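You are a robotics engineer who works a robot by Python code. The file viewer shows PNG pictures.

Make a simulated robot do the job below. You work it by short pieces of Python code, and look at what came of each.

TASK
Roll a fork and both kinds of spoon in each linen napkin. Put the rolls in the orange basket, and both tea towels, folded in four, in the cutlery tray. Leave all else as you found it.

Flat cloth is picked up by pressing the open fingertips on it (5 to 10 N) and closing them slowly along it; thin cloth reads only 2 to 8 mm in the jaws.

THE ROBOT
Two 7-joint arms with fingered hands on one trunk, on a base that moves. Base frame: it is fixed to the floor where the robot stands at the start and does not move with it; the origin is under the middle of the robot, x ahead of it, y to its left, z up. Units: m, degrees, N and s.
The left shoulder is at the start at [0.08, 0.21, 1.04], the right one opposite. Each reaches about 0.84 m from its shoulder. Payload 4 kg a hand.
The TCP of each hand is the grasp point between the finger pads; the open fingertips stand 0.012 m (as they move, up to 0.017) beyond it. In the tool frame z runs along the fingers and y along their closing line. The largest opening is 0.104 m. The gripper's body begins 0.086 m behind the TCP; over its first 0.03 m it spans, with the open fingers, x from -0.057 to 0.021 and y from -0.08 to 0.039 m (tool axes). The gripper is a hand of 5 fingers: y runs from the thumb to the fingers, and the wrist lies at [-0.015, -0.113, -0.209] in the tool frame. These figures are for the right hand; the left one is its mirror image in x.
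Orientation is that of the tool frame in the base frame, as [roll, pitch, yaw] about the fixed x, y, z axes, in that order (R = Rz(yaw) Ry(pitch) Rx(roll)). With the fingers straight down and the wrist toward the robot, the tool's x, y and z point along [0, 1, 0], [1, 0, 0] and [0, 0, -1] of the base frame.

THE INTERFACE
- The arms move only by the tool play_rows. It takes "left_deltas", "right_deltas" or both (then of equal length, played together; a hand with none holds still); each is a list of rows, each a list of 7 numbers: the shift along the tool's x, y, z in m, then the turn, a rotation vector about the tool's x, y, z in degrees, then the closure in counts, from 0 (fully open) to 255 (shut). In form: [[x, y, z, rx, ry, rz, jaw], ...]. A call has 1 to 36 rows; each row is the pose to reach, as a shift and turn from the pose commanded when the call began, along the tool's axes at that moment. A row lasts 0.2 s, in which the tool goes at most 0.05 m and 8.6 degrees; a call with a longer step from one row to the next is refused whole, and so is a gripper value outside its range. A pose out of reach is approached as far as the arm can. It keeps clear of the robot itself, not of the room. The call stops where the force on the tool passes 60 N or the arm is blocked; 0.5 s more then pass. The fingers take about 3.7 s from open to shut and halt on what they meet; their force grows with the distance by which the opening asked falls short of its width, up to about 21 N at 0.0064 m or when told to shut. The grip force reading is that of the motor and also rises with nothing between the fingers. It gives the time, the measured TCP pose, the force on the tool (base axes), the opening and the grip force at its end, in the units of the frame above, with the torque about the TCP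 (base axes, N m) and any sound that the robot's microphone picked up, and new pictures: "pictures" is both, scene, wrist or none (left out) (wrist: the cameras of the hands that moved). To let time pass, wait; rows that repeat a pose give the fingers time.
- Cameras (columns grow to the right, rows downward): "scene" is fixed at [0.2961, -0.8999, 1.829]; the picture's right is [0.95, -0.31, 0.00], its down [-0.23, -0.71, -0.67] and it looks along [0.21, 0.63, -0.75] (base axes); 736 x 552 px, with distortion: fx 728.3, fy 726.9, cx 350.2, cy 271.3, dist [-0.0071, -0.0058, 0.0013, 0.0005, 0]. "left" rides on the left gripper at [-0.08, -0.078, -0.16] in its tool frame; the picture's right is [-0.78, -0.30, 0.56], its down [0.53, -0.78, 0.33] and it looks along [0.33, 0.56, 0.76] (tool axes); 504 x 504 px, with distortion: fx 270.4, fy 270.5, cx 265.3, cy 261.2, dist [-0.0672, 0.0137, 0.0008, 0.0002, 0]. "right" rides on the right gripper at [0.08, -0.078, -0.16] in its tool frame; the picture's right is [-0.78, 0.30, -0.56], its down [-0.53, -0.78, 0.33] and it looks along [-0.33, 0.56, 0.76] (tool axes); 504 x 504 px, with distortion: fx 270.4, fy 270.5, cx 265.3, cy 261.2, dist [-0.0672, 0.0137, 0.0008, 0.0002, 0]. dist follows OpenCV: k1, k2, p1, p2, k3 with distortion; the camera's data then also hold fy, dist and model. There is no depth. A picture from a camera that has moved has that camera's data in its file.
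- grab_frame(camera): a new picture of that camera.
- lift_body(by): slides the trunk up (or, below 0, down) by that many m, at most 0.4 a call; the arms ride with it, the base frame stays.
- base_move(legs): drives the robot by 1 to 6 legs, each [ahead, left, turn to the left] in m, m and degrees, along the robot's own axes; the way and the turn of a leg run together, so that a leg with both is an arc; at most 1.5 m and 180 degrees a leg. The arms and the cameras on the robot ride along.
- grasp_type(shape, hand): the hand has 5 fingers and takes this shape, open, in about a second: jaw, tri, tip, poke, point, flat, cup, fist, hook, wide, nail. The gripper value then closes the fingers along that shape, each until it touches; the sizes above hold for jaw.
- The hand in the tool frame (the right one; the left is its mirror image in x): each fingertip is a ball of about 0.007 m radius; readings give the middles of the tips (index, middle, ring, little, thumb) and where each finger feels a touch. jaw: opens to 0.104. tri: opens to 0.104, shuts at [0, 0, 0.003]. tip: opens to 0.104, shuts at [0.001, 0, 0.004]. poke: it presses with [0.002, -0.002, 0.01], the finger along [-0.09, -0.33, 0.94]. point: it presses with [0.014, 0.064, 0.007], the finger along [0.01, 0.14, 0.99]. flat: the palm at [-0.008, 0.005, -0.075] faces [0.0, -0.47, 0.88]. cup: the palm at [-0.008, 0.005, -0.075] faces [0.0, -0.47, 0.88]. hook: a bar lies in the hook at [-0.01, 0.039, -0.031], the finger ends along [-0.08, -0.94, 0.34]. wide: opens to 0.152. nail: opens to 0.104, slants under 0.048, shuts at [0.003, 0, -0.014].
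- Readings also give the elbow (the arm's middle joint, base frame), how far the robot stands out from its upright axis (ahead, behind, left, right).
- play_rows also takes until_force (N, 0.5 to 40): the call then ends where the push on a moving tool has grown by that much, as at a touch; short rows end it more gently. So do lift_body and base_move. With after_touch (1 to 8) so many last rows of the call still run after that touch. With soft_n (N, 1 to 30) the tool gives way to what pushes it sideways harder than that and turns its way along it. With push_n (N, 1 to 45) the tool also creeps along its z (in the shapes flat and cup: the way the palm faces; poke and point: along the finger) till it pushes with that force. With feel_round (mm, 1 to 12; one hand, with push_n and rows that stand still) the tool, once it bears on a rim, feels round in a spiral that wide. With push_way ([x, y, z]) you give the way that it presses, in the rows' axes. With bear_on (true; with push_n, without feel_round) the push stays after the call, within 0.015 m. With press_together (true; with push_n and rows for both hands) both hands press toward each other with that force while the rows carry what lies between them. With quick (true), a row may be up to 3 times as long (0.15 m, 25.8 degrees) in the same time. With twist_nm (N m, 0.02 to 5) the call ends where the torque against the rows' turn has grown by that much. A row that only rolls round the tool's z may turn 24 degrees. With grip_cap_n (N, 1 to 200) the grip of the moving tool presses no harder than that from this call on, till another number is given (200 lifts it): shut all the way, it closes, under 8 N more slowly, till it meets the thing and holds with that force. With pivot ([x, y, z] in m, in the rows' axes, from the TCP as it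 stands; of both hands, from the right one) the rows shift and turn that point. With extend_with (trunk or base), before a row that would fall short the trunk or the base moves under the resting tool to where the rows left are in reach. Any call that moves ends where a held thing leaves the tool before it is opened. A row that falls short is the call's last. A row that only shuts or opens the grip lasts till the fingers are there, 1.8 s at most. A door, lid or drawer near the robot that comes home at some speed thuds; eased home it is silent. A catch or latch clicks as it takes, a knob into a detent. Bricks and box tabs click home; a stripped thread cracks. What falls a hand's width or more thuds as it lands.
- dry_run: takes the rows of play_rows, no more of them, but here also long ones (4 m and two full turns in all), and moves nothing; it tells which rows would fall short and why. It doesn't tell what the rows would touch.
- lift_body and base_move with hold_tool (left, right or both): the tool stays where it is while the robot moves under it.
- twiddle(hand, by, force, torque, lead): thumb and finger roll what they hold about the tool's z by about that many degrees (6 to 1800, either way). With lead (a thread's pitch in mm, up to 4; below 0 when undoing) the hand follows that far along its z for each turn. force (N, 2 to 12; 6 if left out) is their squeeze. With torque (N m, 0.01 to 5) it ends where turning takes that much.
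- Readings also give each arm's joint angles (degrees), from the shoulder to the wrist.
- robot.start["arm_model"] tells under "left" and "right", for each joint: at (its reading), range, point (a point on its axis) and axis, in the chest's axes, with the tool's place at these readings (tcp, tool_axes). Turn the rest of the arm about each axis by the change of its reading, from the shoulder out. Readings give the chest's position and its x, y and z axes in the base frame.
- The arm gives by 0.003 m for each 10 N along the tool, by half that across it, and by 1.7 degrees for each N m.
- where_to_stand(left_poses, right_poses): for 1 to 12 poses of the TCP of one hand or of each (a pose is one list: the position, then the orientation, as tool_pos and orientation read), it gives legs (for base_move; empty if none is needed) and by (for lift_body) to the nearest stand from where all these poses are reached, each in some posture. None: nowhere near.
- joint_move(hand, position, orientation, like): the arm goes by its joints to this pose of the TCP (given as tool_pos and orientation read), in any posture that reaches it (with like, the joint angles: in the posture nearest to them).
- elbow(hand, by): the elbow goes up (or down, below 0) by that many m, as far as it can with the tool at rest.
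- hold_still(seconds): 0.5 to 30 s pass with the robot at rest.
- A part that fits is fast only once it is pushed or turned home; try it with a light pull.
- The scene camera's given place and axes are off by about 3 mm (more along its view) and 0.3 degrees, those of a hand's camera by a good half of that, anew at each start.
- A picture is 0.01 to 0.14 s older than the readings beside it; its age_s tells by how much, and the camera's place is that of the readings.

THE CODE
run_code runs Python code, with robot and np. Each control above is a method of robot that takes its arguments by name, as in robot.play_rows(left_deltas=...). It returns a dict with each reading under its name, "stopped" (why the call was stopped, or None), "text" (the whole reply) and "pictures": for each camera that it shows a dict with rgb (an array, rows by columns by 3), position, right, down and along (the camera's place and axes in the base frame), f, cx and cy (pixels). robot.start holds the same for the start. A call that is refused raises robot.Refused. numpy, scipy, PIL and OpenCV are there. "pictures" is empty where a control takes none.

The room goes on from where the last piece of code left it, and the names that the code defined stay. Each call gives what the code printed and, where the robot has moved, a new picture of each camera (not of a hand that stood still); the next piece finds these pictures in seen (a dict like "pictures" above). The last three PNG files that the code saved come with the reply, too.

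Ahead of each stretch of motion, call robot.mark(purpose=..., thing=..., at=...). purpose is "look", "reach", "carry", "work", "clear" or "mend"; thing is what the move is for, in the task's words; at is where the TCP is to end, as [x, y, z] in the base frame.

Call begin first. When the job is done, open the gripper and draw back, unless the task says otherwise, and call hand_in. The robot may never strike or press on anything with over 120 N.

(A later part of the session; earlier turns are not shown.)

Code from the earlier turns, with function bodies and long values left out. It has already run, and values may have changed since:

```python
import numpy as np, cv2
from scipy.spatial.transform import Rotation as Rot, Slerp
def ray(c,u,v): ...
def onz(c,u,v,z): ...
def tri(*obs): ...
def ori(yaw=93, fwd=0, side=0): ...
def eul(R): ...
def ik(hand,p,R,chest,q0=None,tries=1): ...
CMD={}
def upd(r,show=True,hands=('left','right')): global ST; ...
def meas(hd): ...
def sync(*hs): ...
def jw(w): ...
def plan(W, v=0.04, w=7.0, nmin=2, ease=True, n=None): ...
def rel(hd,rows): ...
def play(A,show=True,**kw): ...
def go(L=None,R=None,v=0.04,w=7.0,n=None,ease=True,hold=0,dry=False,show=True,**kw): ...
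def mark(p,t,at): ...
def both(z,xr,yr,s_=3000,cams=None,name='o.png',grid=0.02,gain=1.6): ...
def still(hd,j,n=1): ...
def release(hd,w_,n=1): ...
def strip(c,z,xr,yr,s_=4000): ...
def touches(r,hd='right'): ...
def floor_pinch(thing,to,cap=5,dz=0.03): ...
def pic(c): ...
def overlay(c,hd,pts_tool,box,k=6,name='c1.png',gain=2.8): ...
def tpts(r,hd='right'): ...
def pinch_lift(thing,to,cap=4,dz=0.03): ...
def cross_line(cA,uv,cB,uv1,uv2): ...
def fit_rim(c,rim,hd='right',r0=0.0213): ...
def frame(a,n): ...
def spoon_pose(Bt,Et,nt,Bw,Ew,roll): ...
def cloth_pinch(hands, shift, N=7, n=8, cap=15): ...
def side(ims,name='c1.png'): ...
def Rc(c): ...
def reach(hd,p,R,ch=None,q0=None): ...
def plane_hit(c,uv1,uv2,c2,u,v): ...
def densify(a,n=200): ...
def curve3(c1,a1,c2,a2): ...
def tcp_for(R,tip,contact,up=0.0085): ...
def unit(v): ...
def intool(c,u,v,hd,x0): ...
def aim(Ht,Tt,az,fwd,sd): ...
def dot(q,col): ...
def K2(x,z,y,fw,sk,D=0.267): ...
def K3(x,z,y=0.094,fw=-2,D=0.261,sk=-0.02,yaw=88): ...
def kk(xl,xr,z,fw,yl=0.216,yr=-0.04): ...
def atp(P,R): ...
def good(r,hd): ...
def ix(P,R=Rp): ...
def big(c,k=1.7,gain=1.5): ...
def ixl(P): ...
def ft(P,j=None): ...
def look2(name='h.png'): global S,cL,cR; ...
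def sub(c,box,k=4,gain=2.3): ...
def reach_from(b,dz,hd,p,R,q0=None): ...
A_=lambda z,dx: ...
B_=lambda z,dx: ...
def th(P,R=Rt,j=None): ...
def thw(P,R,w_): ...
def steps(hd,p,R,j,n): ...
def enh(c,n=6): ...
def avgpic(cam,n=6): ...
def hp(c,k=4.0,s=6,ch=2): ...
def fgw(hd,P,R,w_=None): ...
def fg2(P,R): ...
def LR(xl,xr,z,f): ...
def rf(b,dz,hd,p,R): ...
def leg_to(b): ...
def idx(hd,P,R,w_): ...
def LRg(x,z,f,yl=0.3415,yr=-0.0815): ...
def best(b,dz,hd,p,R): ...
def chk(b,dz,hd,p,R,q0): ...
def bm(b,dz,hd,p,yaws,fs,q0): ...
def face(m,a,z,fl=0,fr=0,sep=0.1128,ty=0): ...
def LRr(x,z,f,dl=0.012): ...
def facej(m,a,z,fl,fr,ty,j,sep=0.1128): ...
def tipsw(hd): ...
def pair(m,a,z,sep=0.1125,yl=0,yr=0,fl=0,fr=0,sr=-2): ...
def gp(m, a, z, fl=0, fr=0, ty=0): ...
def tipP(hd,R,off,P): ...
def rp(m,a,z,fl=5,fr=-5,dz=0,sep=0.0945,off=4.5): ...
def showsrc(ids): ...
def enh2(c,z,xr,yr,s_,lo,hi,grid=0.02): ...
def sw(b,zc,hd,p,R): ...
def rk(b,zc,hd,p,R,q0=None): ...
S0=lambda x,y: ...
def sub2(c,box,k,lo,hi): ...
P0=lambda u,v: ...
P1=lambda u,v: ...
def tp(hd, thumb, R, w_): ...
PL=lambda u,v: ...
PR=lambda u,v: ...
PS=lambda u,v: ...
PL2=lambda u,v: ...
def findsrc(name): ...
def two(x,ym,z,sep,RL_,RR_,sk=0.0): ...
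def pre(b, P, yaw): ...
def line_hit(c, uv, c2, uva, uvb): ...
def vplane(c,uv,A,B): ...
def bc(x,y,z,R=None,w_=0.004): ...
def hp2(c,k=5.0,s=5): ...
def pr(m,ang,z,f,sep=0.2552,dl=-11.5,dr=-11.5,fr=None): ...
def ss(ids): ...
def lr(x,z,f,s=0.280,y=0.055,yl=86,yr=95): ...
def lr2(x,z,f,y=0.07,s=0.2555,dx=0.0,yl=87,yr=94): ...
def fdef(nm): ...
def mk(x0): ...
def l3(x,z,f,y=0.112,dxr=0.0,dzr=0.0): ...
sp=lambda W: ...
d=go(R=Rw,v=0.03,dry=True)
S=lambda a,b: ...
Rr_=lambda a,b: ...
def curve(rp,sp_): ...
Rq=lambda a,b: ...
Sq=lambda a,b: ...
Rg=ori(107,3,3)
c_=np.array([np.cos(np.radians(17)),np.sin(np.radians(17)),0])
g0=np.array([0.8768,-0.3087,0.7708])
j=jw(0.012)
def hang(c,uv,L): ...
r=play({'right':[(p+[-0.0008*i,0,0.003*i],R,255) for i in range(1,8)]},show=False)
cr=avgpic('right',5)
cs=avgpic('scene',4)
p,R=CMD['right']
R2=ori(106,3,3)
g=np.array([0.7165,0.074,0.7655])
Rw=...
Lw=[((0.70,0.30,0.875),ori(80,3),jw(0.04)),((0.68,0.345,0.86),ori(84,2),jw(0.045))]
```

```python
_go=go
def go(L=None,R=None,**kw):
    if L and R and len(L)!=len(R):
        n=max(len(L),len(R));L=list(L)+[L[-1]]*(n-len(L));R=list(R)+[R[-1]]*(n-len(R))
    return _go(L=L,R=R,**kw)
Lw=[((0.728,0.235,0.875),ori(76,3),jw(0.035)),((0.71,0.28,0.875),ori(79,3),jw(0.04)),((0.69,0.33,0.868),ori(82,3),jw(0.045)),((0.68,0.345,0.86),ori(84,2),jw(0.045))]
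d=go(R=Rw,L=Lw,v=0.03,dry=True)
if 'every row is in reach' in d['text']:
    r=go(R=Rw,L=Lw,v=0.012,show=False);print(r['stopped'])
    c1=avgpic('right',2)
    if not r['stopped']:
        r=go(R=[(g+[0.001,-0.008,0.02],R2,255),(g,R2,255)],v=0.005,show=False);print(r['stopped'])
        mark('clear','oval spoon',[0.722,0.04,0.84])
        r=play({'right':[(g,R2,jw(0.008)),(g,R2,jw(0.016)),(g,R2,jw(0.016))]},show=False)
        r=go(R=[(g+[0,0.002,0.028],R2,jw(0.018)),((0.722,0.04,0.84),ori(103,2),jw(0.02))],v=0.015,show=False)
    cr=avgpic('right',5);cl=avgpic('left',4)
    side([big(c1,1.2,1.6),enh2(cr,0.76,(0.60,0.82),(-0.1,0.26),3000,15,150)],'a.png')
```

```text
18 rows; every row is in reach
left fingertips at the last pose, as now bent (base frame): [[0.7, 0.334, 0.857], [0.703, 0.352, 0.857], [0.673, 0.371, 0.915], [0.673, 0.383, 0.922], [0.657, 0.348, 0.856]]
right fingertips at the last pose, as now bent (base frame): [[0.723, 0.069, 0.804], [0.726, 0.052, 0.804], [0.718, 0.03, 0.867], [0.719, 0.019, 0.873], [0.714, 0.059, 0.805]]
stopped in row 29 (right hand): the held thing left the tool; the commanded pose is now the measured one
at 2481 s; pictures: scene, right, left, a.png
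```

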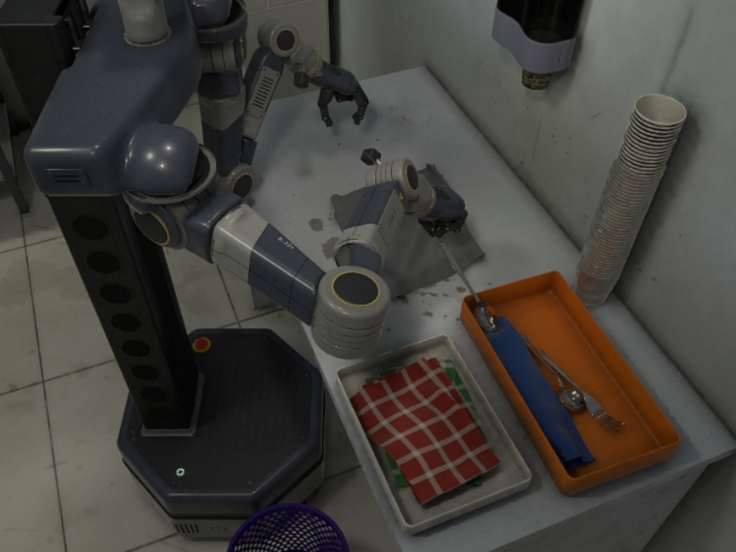

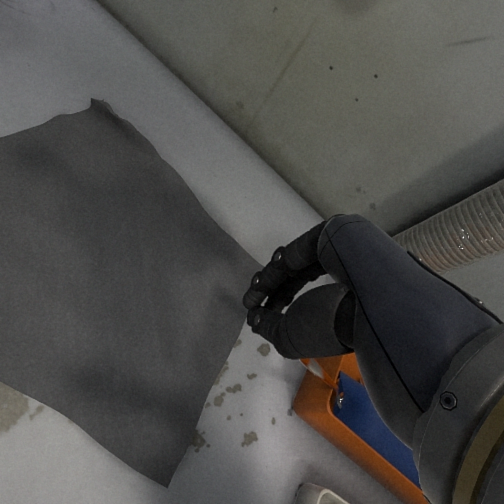

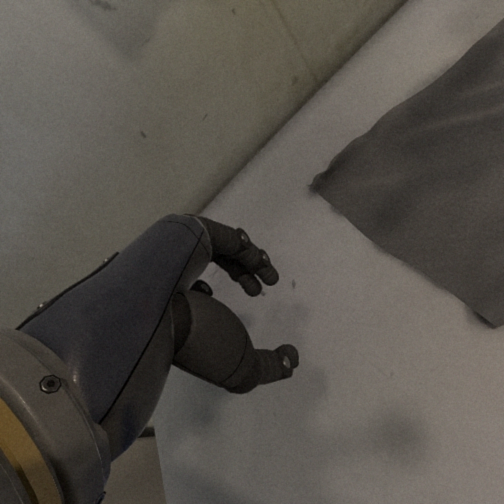

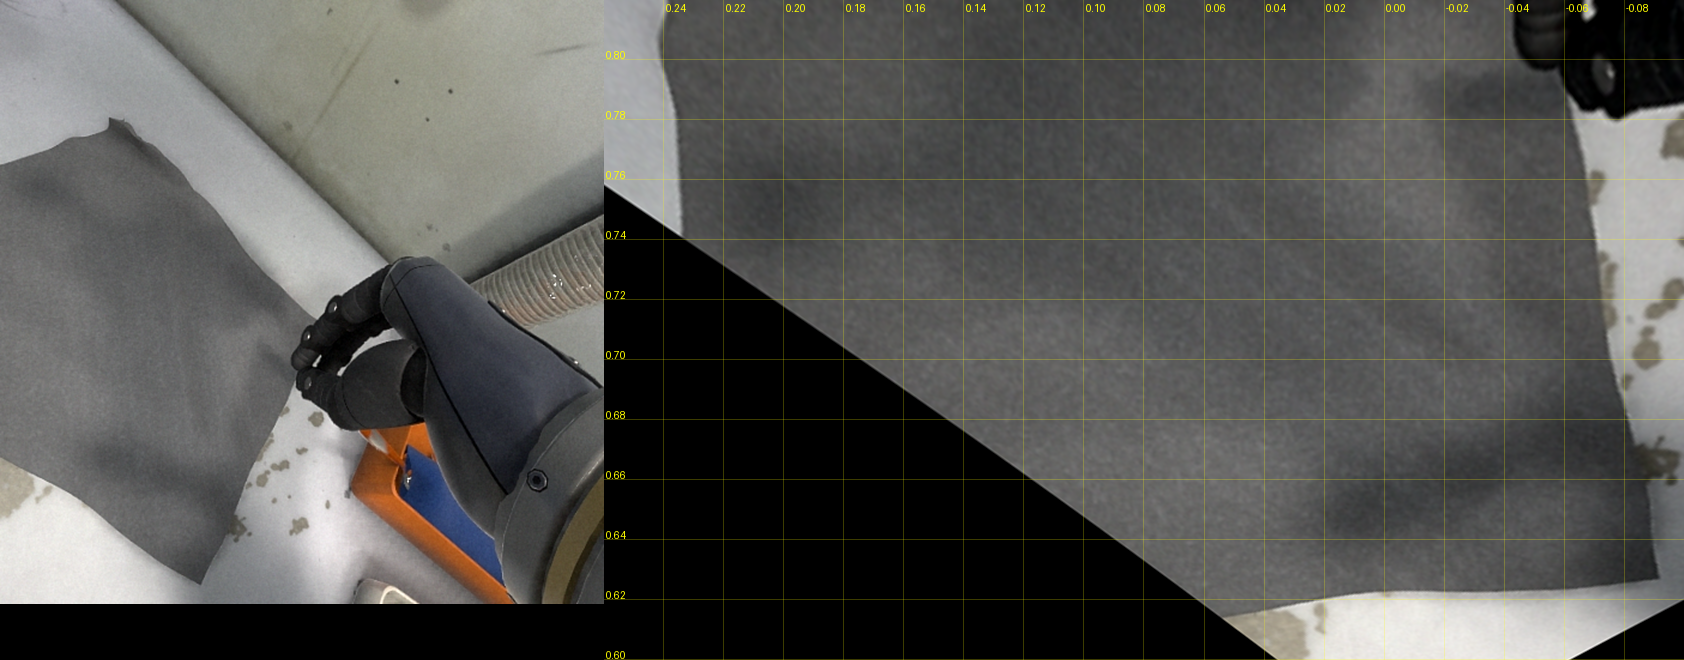

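```python
sync();print(CMD['right'][0],CMD['left'][0],tipsw('right'))
cs=avgpic('scene',10);cr=avgpic('right',8)
side([sub2(cs,(410,200,530,350),7,15,170),sub2(cr,(240,290,400,450),6,8,130)],'a.png')
for z in (0.78,0.79,0.80,0.81):print(z,onz(cs,486,318,z).round(3),onz(cs,475,297,z+0.02).round(3),onz(cs,441,241,z+0.05).round(3))
```

```text
[ 0.7404 -0.0414  0.8636] [0.6837 0.3396 0.8638] [[0.7436, -0.0314, 0.8616], [0.7467, -0.0488, 0.8597], [0.7388, -0.04, 0.8609]]
0.78 [ 0.782 -0.201  0.78 ] [ 0.774 -0.164  0.8  ] [ 0.757 -0.039  0.83 ]
0.79 [ 0.777 -0.208  0.79 ] [ 0.77  -0.171  0.81 ] [ 0.752 -0.048  0.84 ]
0.8 [ 0.773 -0.215  0.8  ] [ 0.765 -0.178  0.82 ] [ 0.748 -0.056  0.85 ]
0.81 [ 0.768 -0.221  0.81 ] [ 0.76  -0.186  0.83 ] [ 0.743 -0.065  0.86 ]
at 2481 s; pictures: a.png
```

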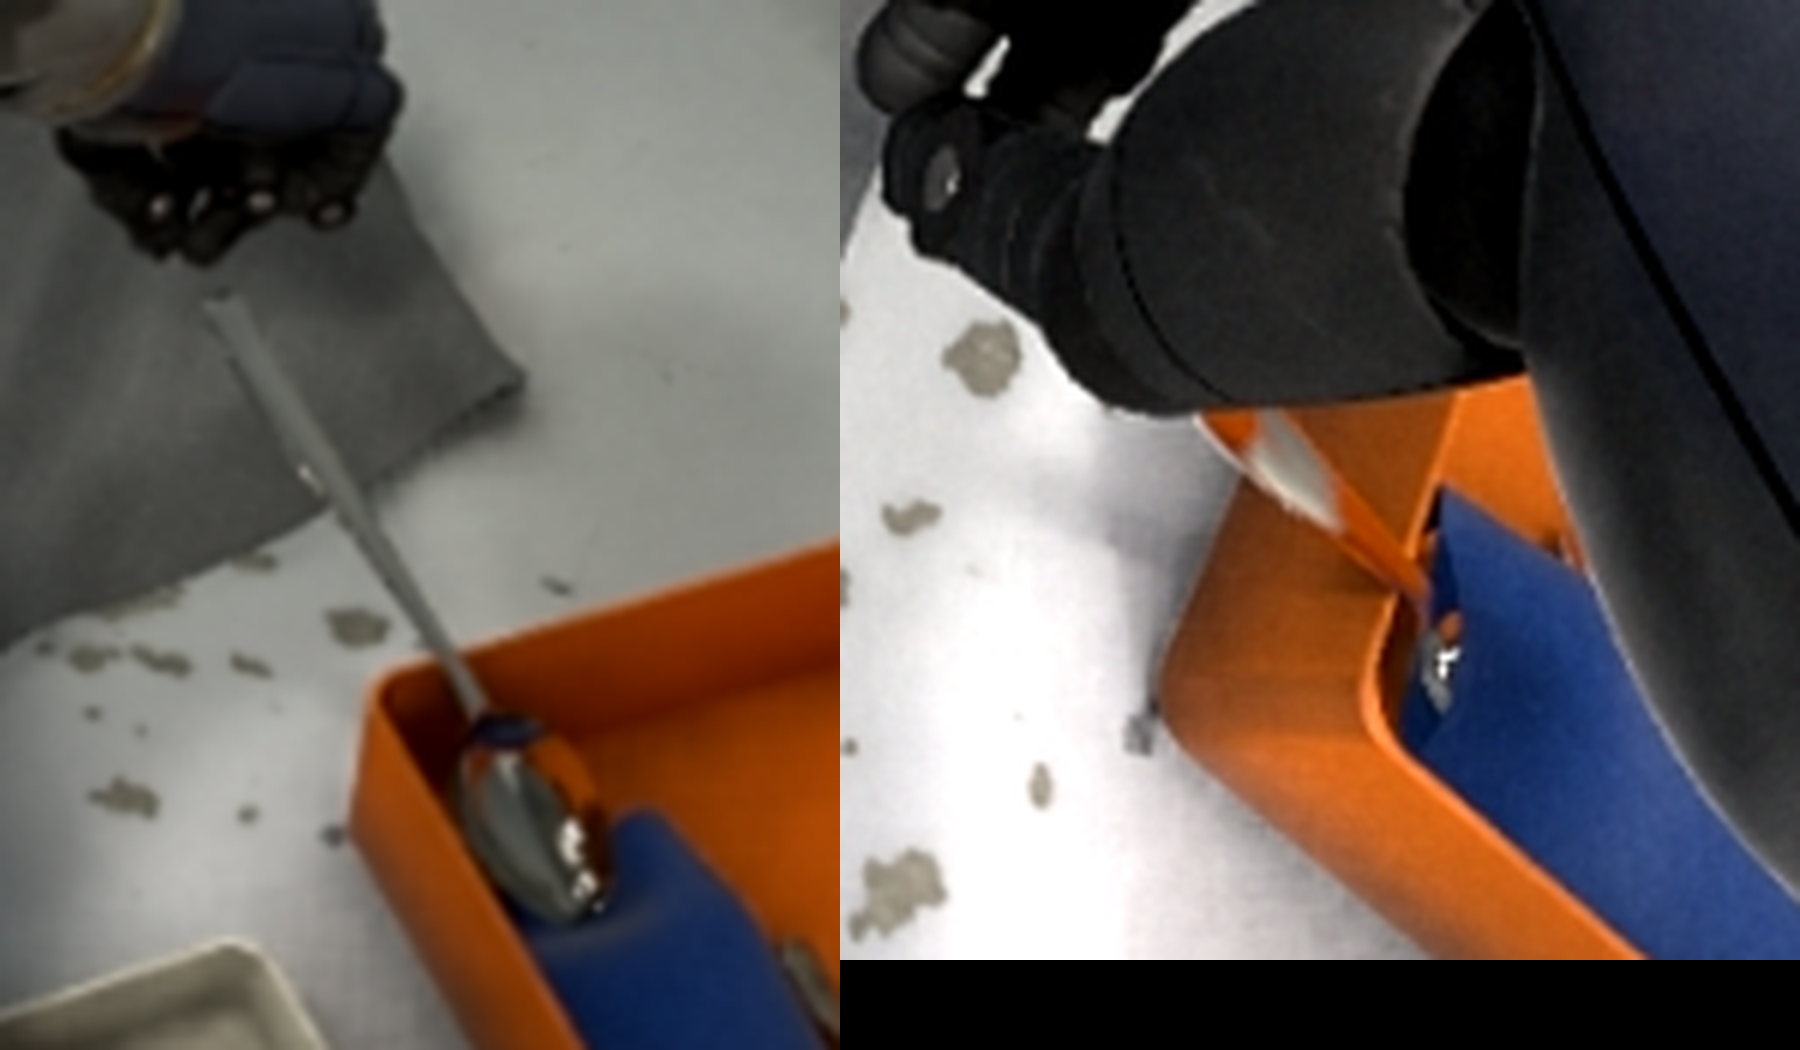

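```python
p,R=CMD['right']
mark('mend','oval spoon',[0.755,-0.135,0.885])
Rq_=ori(103,18,0)
r=go(R=[(p+[-0.003,0.002,0.04],ori(105,6,2),jw(0.02)),((0.745,-0.09,0.91),ori(104,12,0),jw(0.035)),((0.752,-0.14,0.89),Rq_,jw(0.04))],v=0.018,show=False)
cs=avgpic('scene',8);cr=avgpic('right',8)
side([sub2(cs,(410,200,530,350),6,15,170),sub2(cr,(100,200,360,420),4,8,130)],'a.png')
```

```text
at 2484 s; pictures: scene, right, a.png
```

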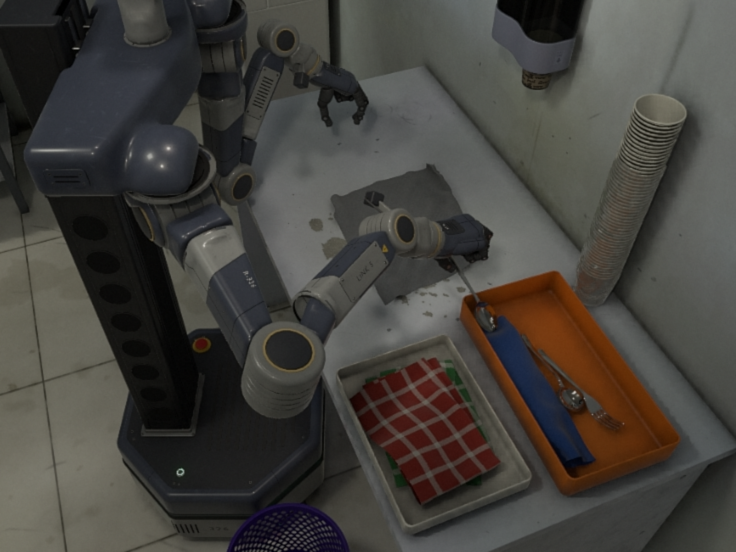

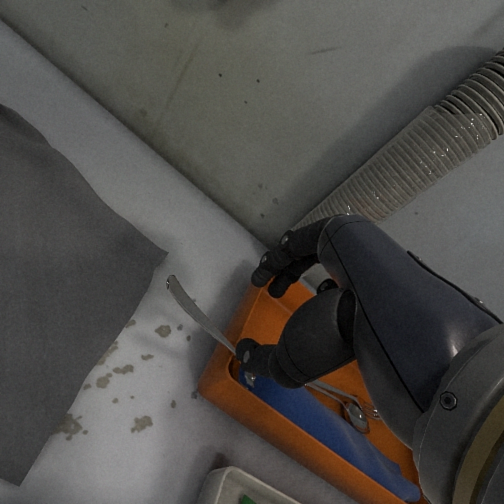

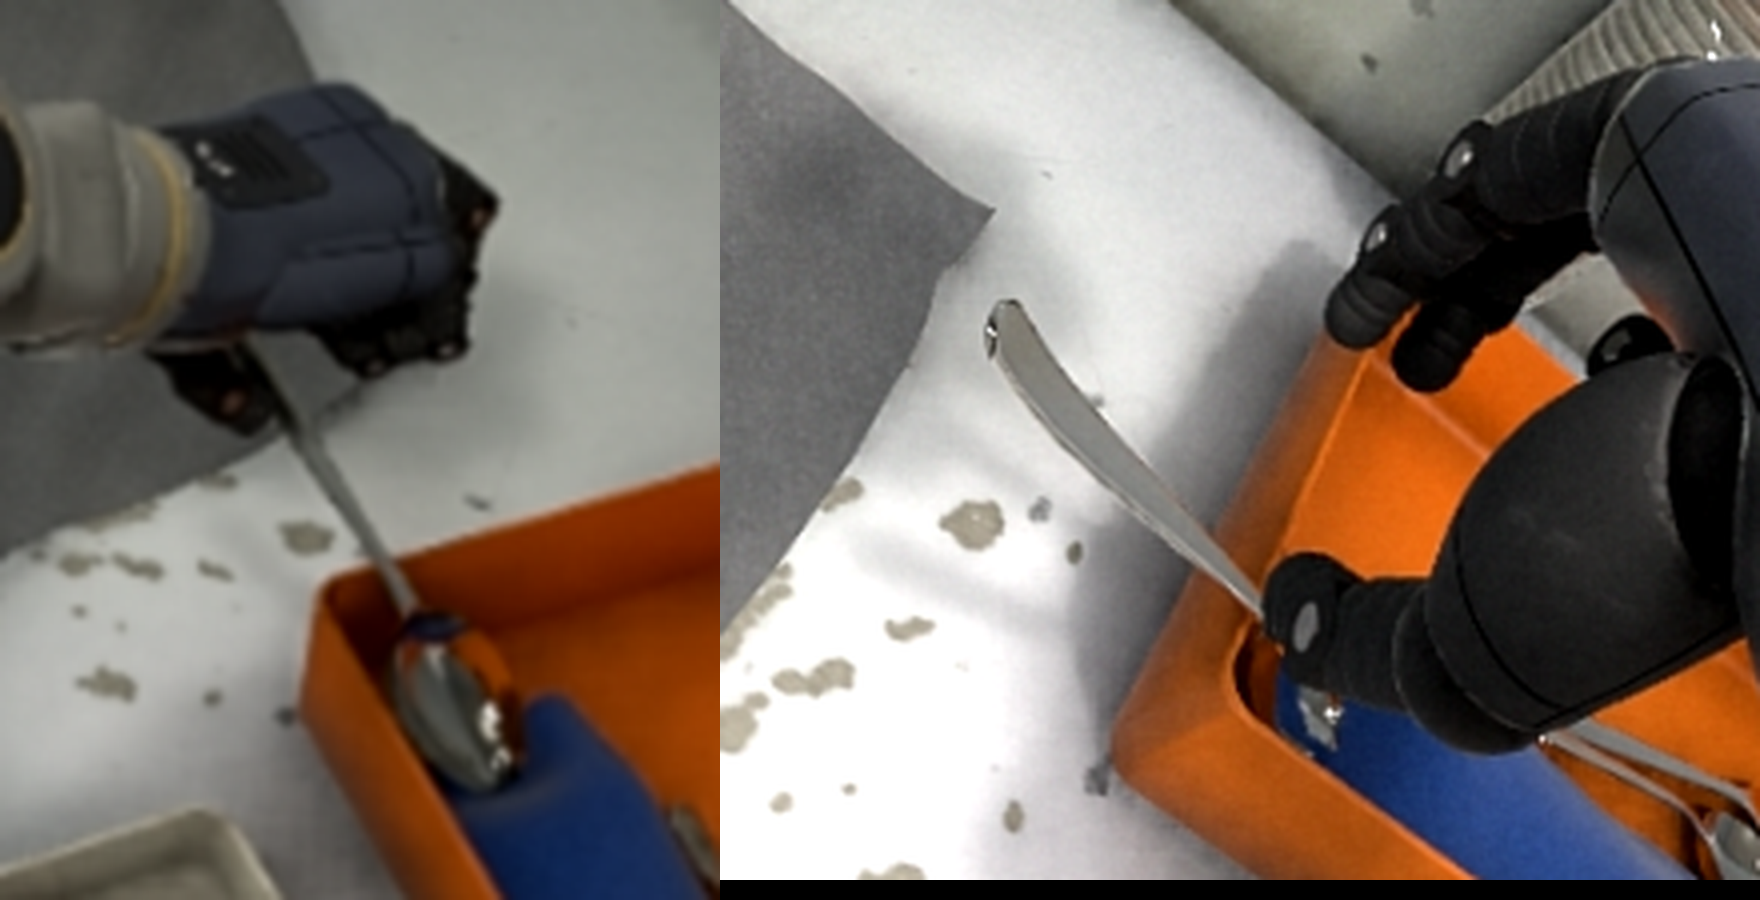

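```python
sp_=np.array([(442.1,243.6),(451.4,260.7),(458.6,271.4),(467.1,284.3),(473.9,294.3),(478.6,301.7)]);t=np.linspace(0,5,300)
su=np.interp(t,range(6),sp_[:,0]);sv=np.interp(t,range(6),sp_[:,1]);HP=[]
print(tri((cs,442.1,243.6),(cr,170.75,279.5)))
for uv in [(185,302.5),(200,318),(217.5,335),(233.75,351.25)]:
    b=min((tri((cs,u_,v_),(cr,*uv)) for u_,v_ in zip(su,sv)),key=lambda x:x[1][0]);print(uv,b);HP.append(b[0])
HP=np.array(HP);u=HP[1]-HP[3];u/=np.linalg.norm(u)
def oru(u,f):
    u=np.array(u,float);u/=np.linalg.norm(u);h=np.cross(u,[0,0,1]);h/=np.linalg.norm(h);n=np.cross(h,u)
    y=np.cos(np.radians(f))*h+np.sin(np.radians(f))*n
    return Rot.from_matrix(np.stack([u,y,np.cross(u,y)],1))
Rg=oru(u,33);print(u,Rg.as_euler('xyz',degrees=True))
P=HP[3]+u*0.034;g=P-Rg.apply([0,0,0.002]);print(P)
back=Rg.apply([0,0,-1])
Rw=[(g+back*0.035+[0,0,0.012],Rg,jw(0.03)),(g+back*0.015,Rg,jw(0.022)),(g,Rg,jw(0.020))]
d=go(R=Rw,v=0.02,dry=True)
sane=0.2<u[2]<0.7 and abs(HP[3][2]-0.81)<0.008
print(sane)
if sane and 'every row is in reach' in d['text']:
    mark('mend','oval spoon',g)
    r=go(R=Rw,v=0.012,w=5,show=False)
    cs=avgpic('scene',4);cr=avgpic('right',5)
    side([sub2(cs,(410,200,530,350),6,15,170),sub2(cr,(100,200,360,420),4,8,130)],'a.png')
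```

```text
(array([ 0.7382, -0.0796,  0.8697]), [0.0003, 0.0003])
(185, 302.5) (array([ 0.7451, -0.0979,  0.8526]), [0.0001, 0.0001])
(200, 318) (array([ 0.7498, -0.1152,  0.8439]), [0.0, 0.0])
(217.5, 335) (array([ 0.7578, -0.1379,  0.8311]), [0.0, 0.0])
(233.75, 351.25) (array([ 0.7678, -0.1636,  0.8149]), [0.0, 0.0])
[-0.30392747  0.81722719  0.48966092] [147.         -29.31829722 110.40020939]
[ 0.75746647 -0.13581428  0.83154847]
9 rows; every row is in reach
right fingertips at the last pose, as now bent (base frame): [[0.779, -0.126, 0.847], [0.785, -0.141, 0.838], [0.738, -0.189, 0.857], [0.738, -0.203, 0.856], [0.734, -0.137, 0.817]]
True
at 2487 s; pictures: scene, right, a.png
```

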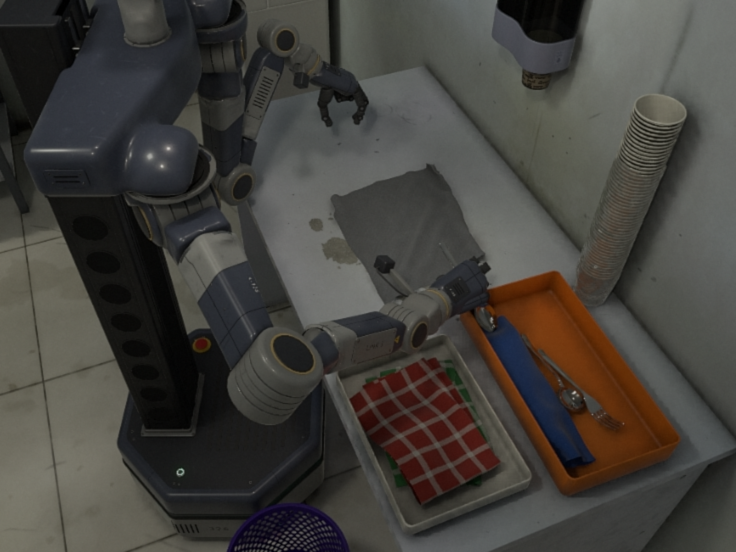

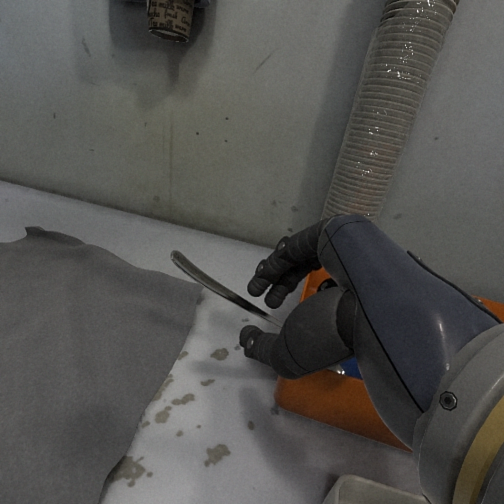

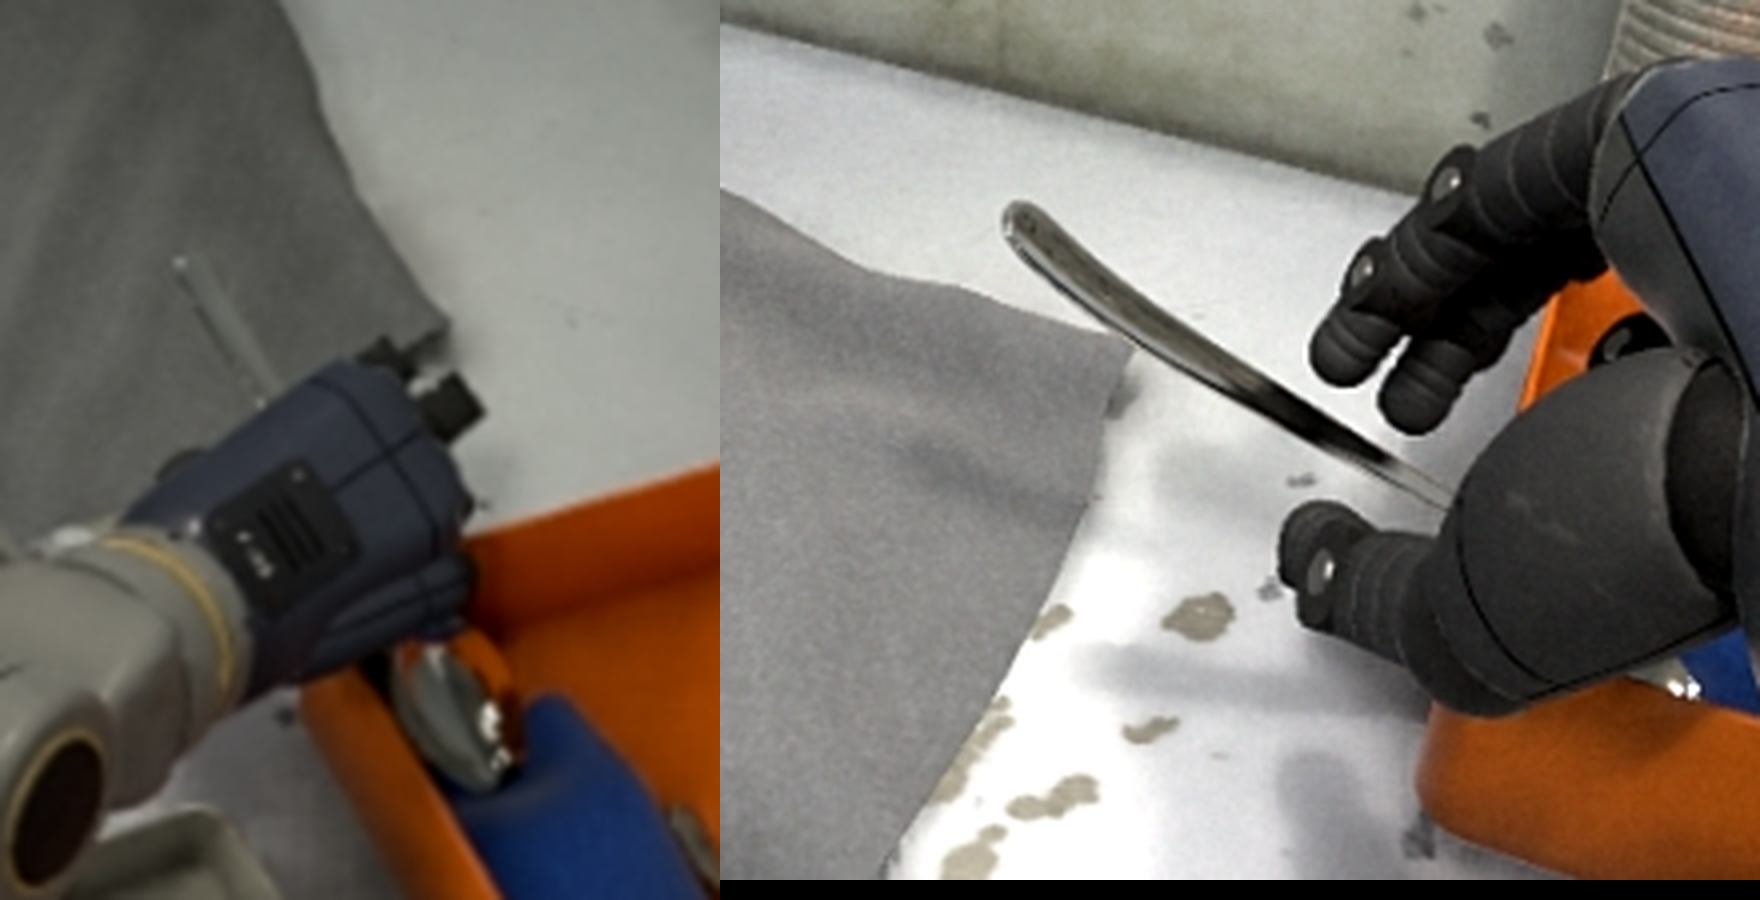

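```python
sync('right');p,R=CMD['right'];Q=[]
for a,b_ in [(1290,413),(1345,450),(1410,483)]:
    uv=(100+(a-720)/4,200+b_/4)
    b=min((tri((cs,u_,v_),(cr,*uv)) for u_,v_ in zip(su,sv)),key=lambda x:x[1][0]);q=R.inv().apply(b[0]-p);Q.append(q);print(b,q.round(4))
Q=np.array(Q);k=np.polyfit(Q[:,0],Q[:,1:],1);off=k[1]-[0,0.0028];print(off)
off=np.clip(off,-0.005,0.005)
p=p+R.apply([0,off[0],off[1]*0.7])
r=play({'right':[(p,R,jw(0.018)),(p,R,jw(0.012))]+[(p,R,j) for j in (238,255,255,255)]},grip_cap_n=10,show=False)
print(r['stopped'],r['right_fingertips'],touches(r))
if touches(r)>=2:
    mark('carry','oval spoon',[0.717,0.11,0.772])
    r=play({'right':[(p+[-0.001*i,0.001*i,0.005*i],R,255) for i in range(1,7)]},show=False)
    print(r['stopped'],r['right_fingertips'],touches(r))
cs=avgpic('scene',4);cr=avgpic('right',5)
side([sub2(cs,(410,200,530,350),6,15,170),sub2(cr,(100,200,360,420),4,8,130)],'a.png')
```

```text
(array([ 0.7546, -0.1239,  0.8358]), [0.0, 0.0]) [0.0134 0.0007 0.0047]
(array([ 0.759 , -0.1341,  0.8283]), [0.0, 0.0]) [0.     0.0007 0.006 ]
(array([ 0.7625, -0.1468,  0.823 ]), [0.0, 0.0]) [-0.014   0.0007  0.004 ]
[0.00070863 0.00212051]
None [[0.0082, 0.0037, 0.003], [-0.0077, 0.003, 0.004], [-0.0254, -0.0072, -0.0615], [-0.0362, -0.0064, -0.0662], [0.0002, -0.0042, 0.003]] 0
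at 2490 s; pictures: scene, right, a.png
```

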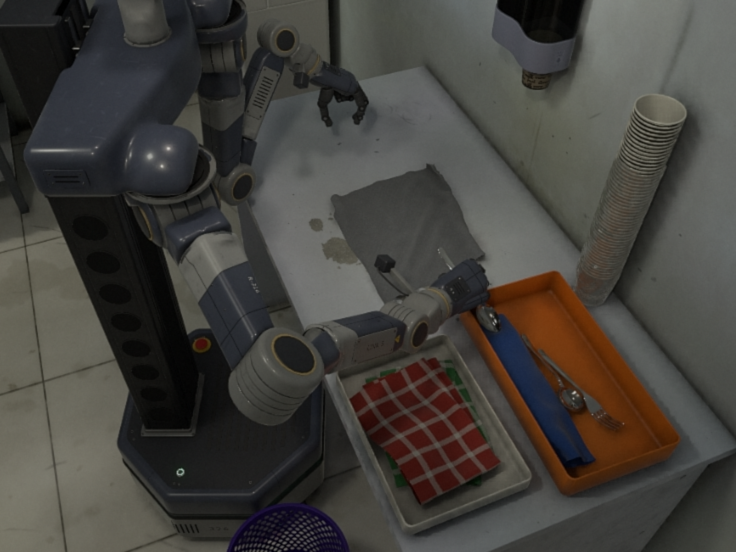

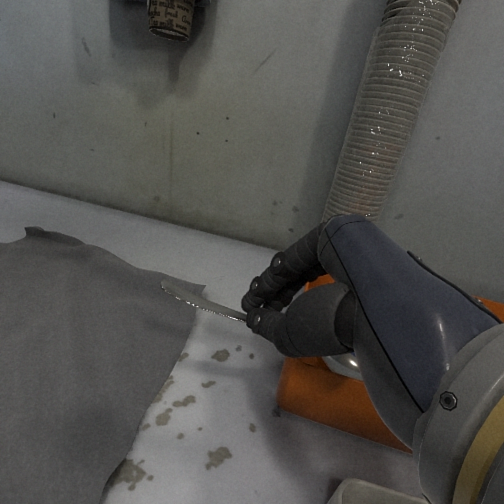

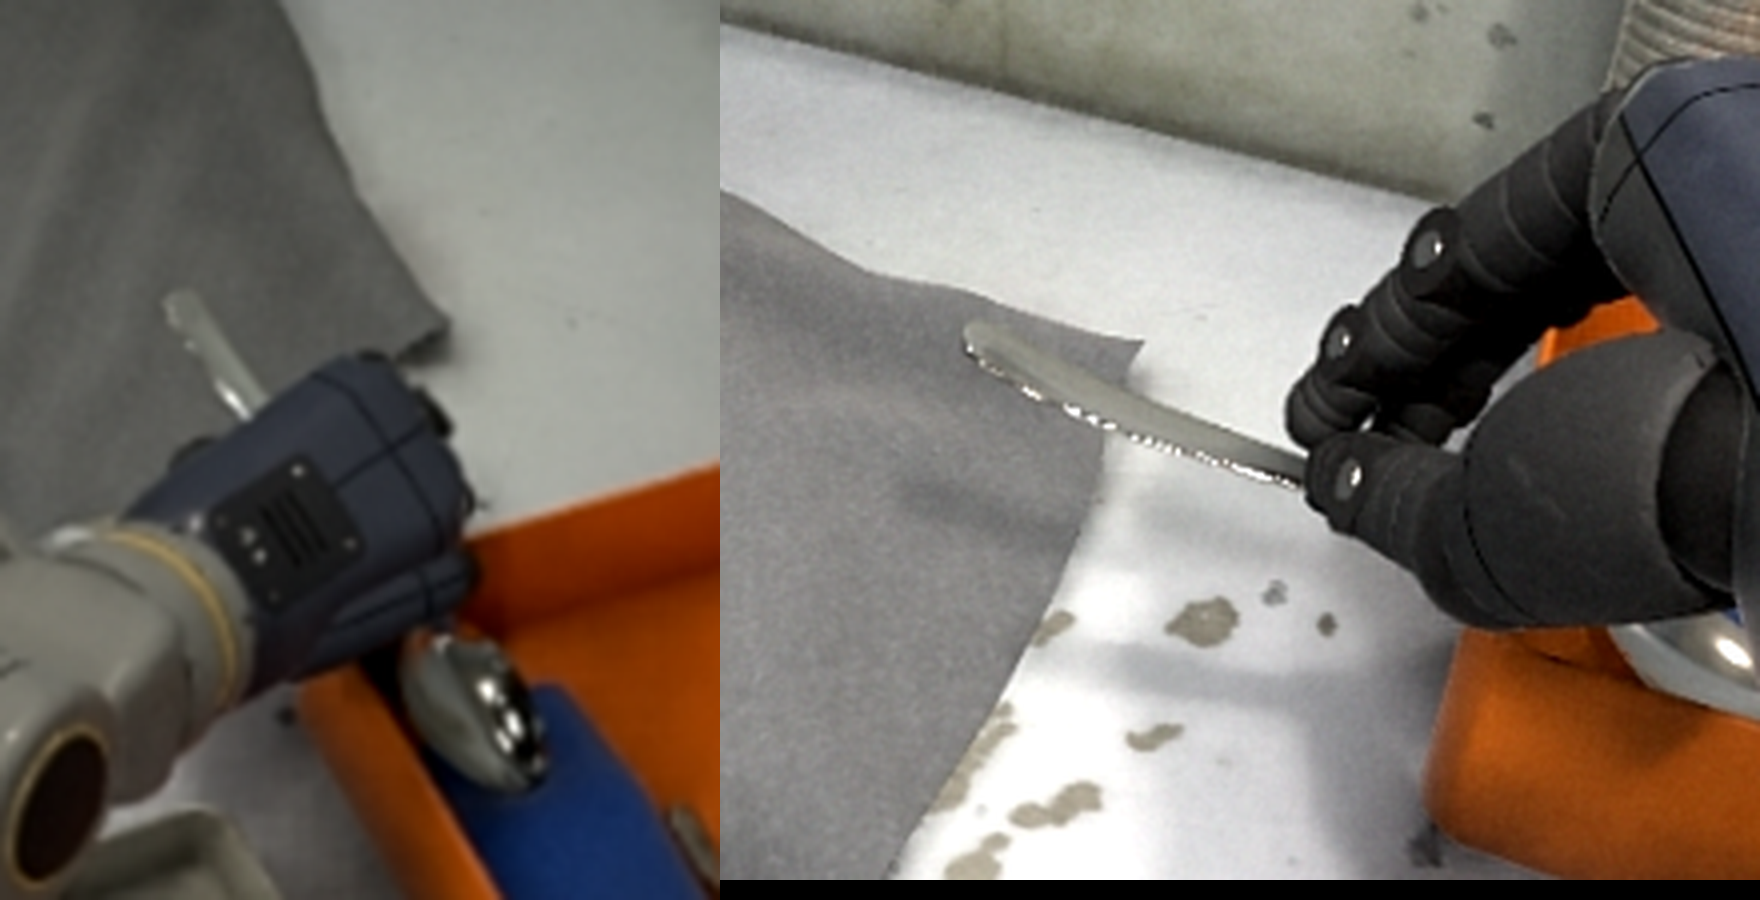

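```python
p,R=CMD['right']
Rg=oru(u,13);g=P-Rg.apply([0,0,0.002])
mark('mend','oval spoon',g)
r=play({'right':[(p+R.apply([0,0,-0.003]),R,jw(0.005)),(p+R.apply([0,0,-0.006]),R,jw(0.012)),(p+R.apply([0,0,-0.006]),R,jw(0.022))]},show=False)
r=go(R=[(g,Rg,jw(0.022))],v=0.005,w=4,hold=2,show=False)
cs=avgpic('scene',6);cr=avgpic('right',6)
side([sub2(cs,(410,200,530,350),6,15,170),sub2(cr,(100,200,360,420),4,8,130)],'a.png')
```

```text
at 2494 s; pictures: scene, right, a.png
```

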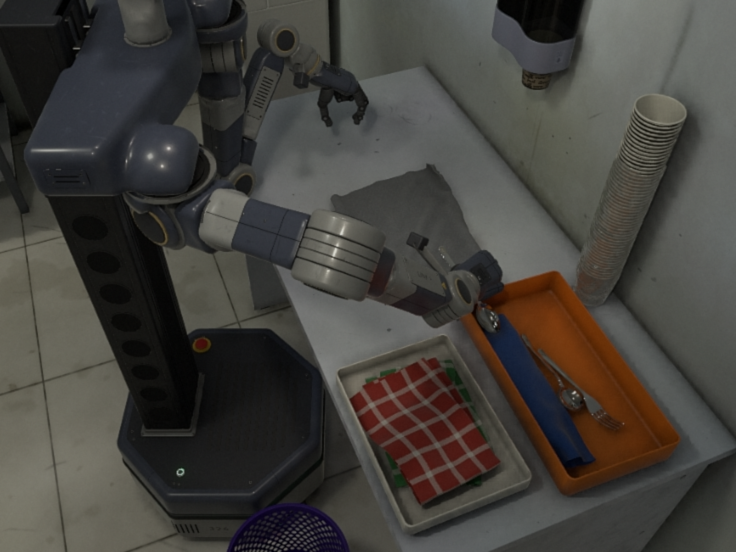

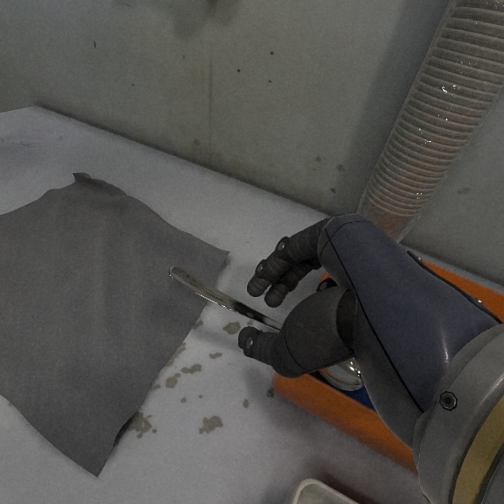

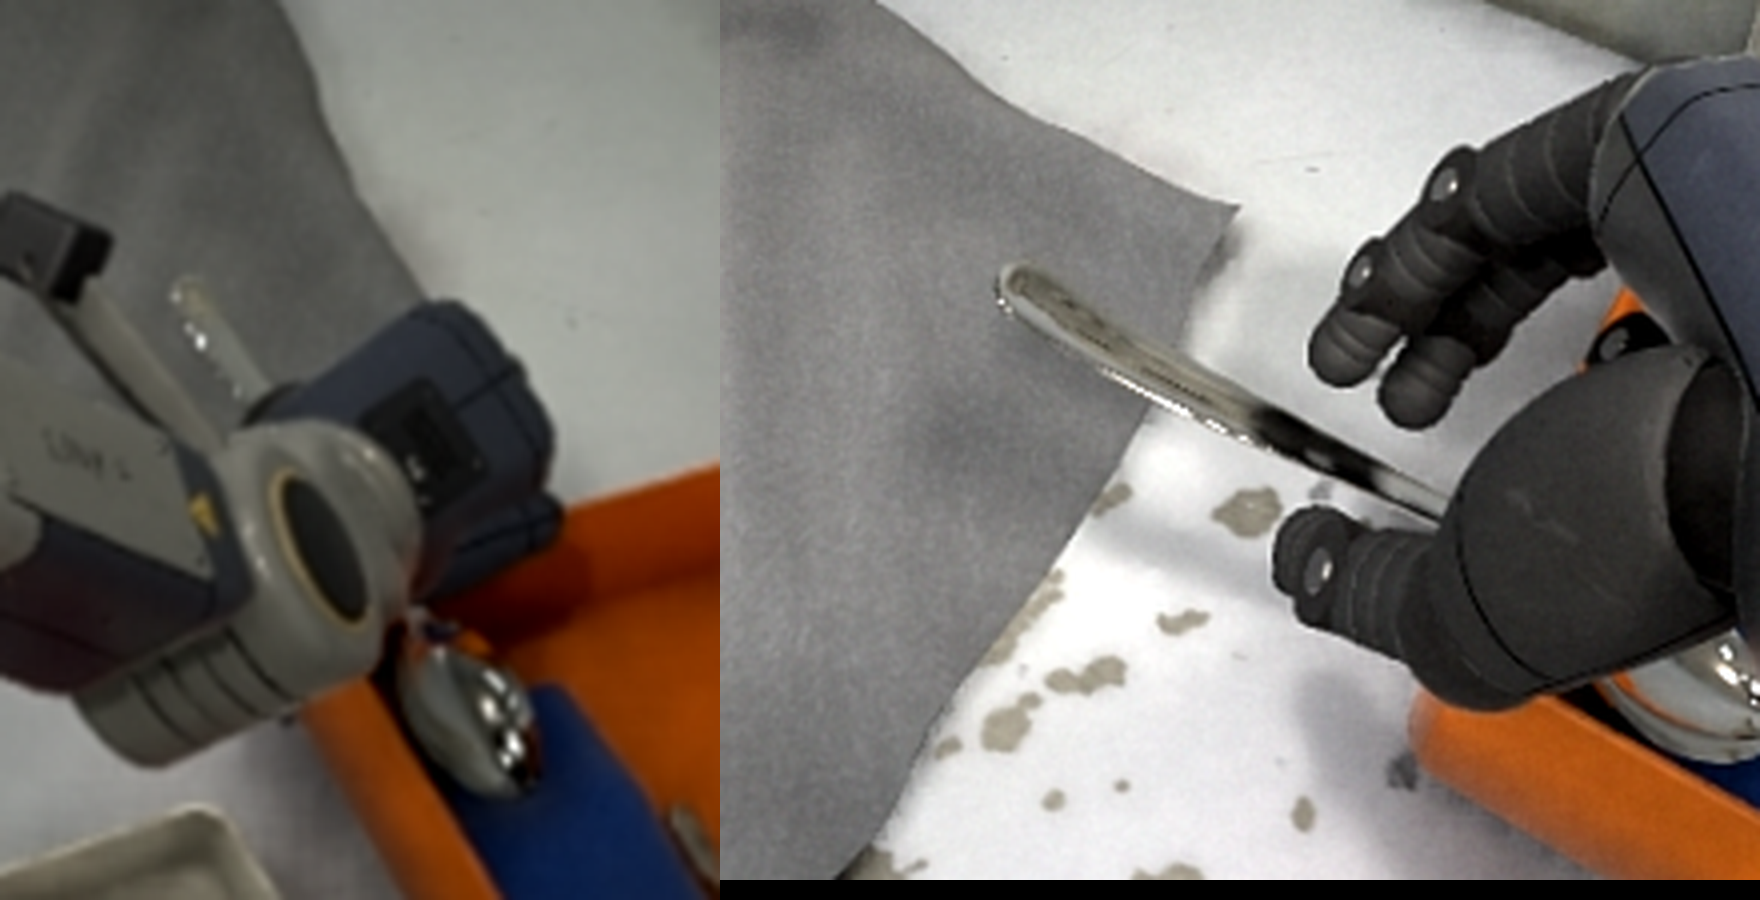

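```python
sync('right');p,R=CMD['right']
sp_=np.array([(440.8,248.7),(450.3,264),(466.8,285.4),(478.7,302.5)]);t=np.linspace(0,3,400)
su=np.interp(t,range(4),sp_[:,0]);sv=np.interp(t,range(4),sp_[:,1]);Q=[]
E=tri((cs,440.8,248.7),(cr,173.75,270.5));print(E,R.inv().apply(E[0]-p).round(4))
for a,b_ in [(1200,396),(1290,440),(1345,466),(1420,501)]:
    uv=(100+(a-720)/4,200+b_/4)
    b=min((tri((cs,u_,v_),(cr,*uv)) for u_,v_ in zip(su,sv)),key=lambda x:x[1][0]);Q.append(b[0]);print(b,R.inv().apply(b[0]-p).round(4))
Q=np.array(Q);u2=Q[0]-Q[3];u2/=np.linalg.norm(u2);print(u2,u)
M=Q[1:].mean(0);P2=M+u2*((P-M)@u2);print(P2,P)
Rg=oru(u2,11);g=P2-Rg.apply([0,0,0.0022])
if np.linalg.norm(g-p)<0.012 and u2@u>0.96:
    r=go(R=[(g,Rg,jw(0.018))],v=0.004,w=3,hold=1,show=False)
    r=play({'right':[(g,Rg,j) for j in (225,238,255,255,255)]},grip_cap_n=8,show=False)
    print(r['stopped'],r['right_fingertips'],touches(r),[l for l in r['text'].split('\n') if l.startswith('right_touch')])
    if touches(r)>=3:
        mark('carry','oval spoon',[0.717,0.11,0.772])
        r=play({'right':[(g+[-0.001*i,0.001*i,0.005*i],Rg,255) for i in range(1,7)]},show=False)
        print(r['stopped'],r['right_fingertips'],touches(r))
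cs=avgpic('scene',4);cr=avgpic('right',5)
side([sub2(cs,(410,200,530,350),6,15,170),sub2(cr,(100,200,360,420),4,8,130)],'a.png')
```

```text
(array([ 0.739 , -0.0755,  0.8519]), [0.0004, 0.0004]) [0.0647 0.     0.0169]
(array([ 0.7461, -0.1099,  0.8399]), [0.0, 0.0]) [ 0.0286 -0.0036  0.0092]
(array([ 0.7525, -0.1254,  0.8319]), [0.0, 0.0]) [ 0.01   -0.0028  0.008 ]
(array([ 0.7558, -0.1356,  0.8284]), [0.0, 0.0]) [-0.001  -0.0027  0.0058]
(array([ 0.76  , -0.1499,  0.8243]), [0.0, 0.0]) [-0.016  -0.0029  0.0018]
[-0.30801022  0.88636035  0.34568054] [-0.30392747  0.81722719  0.48966092]
[ 0.7555585  -0.1354084   0.82880772] [ 0.75746647 -0.13581428  0.83154847]
None [[0.008, 0.0052, 0.0034], [-0.0085, 0.0062, 0.0029], [-0.0255, -0.0071, -0.0555], [-0.0371, -0.0075, -0.0638], [0.0007, -0.0042, 0.0017]] 0 []
at 2498 s; pictures: scene, right, a.png
```

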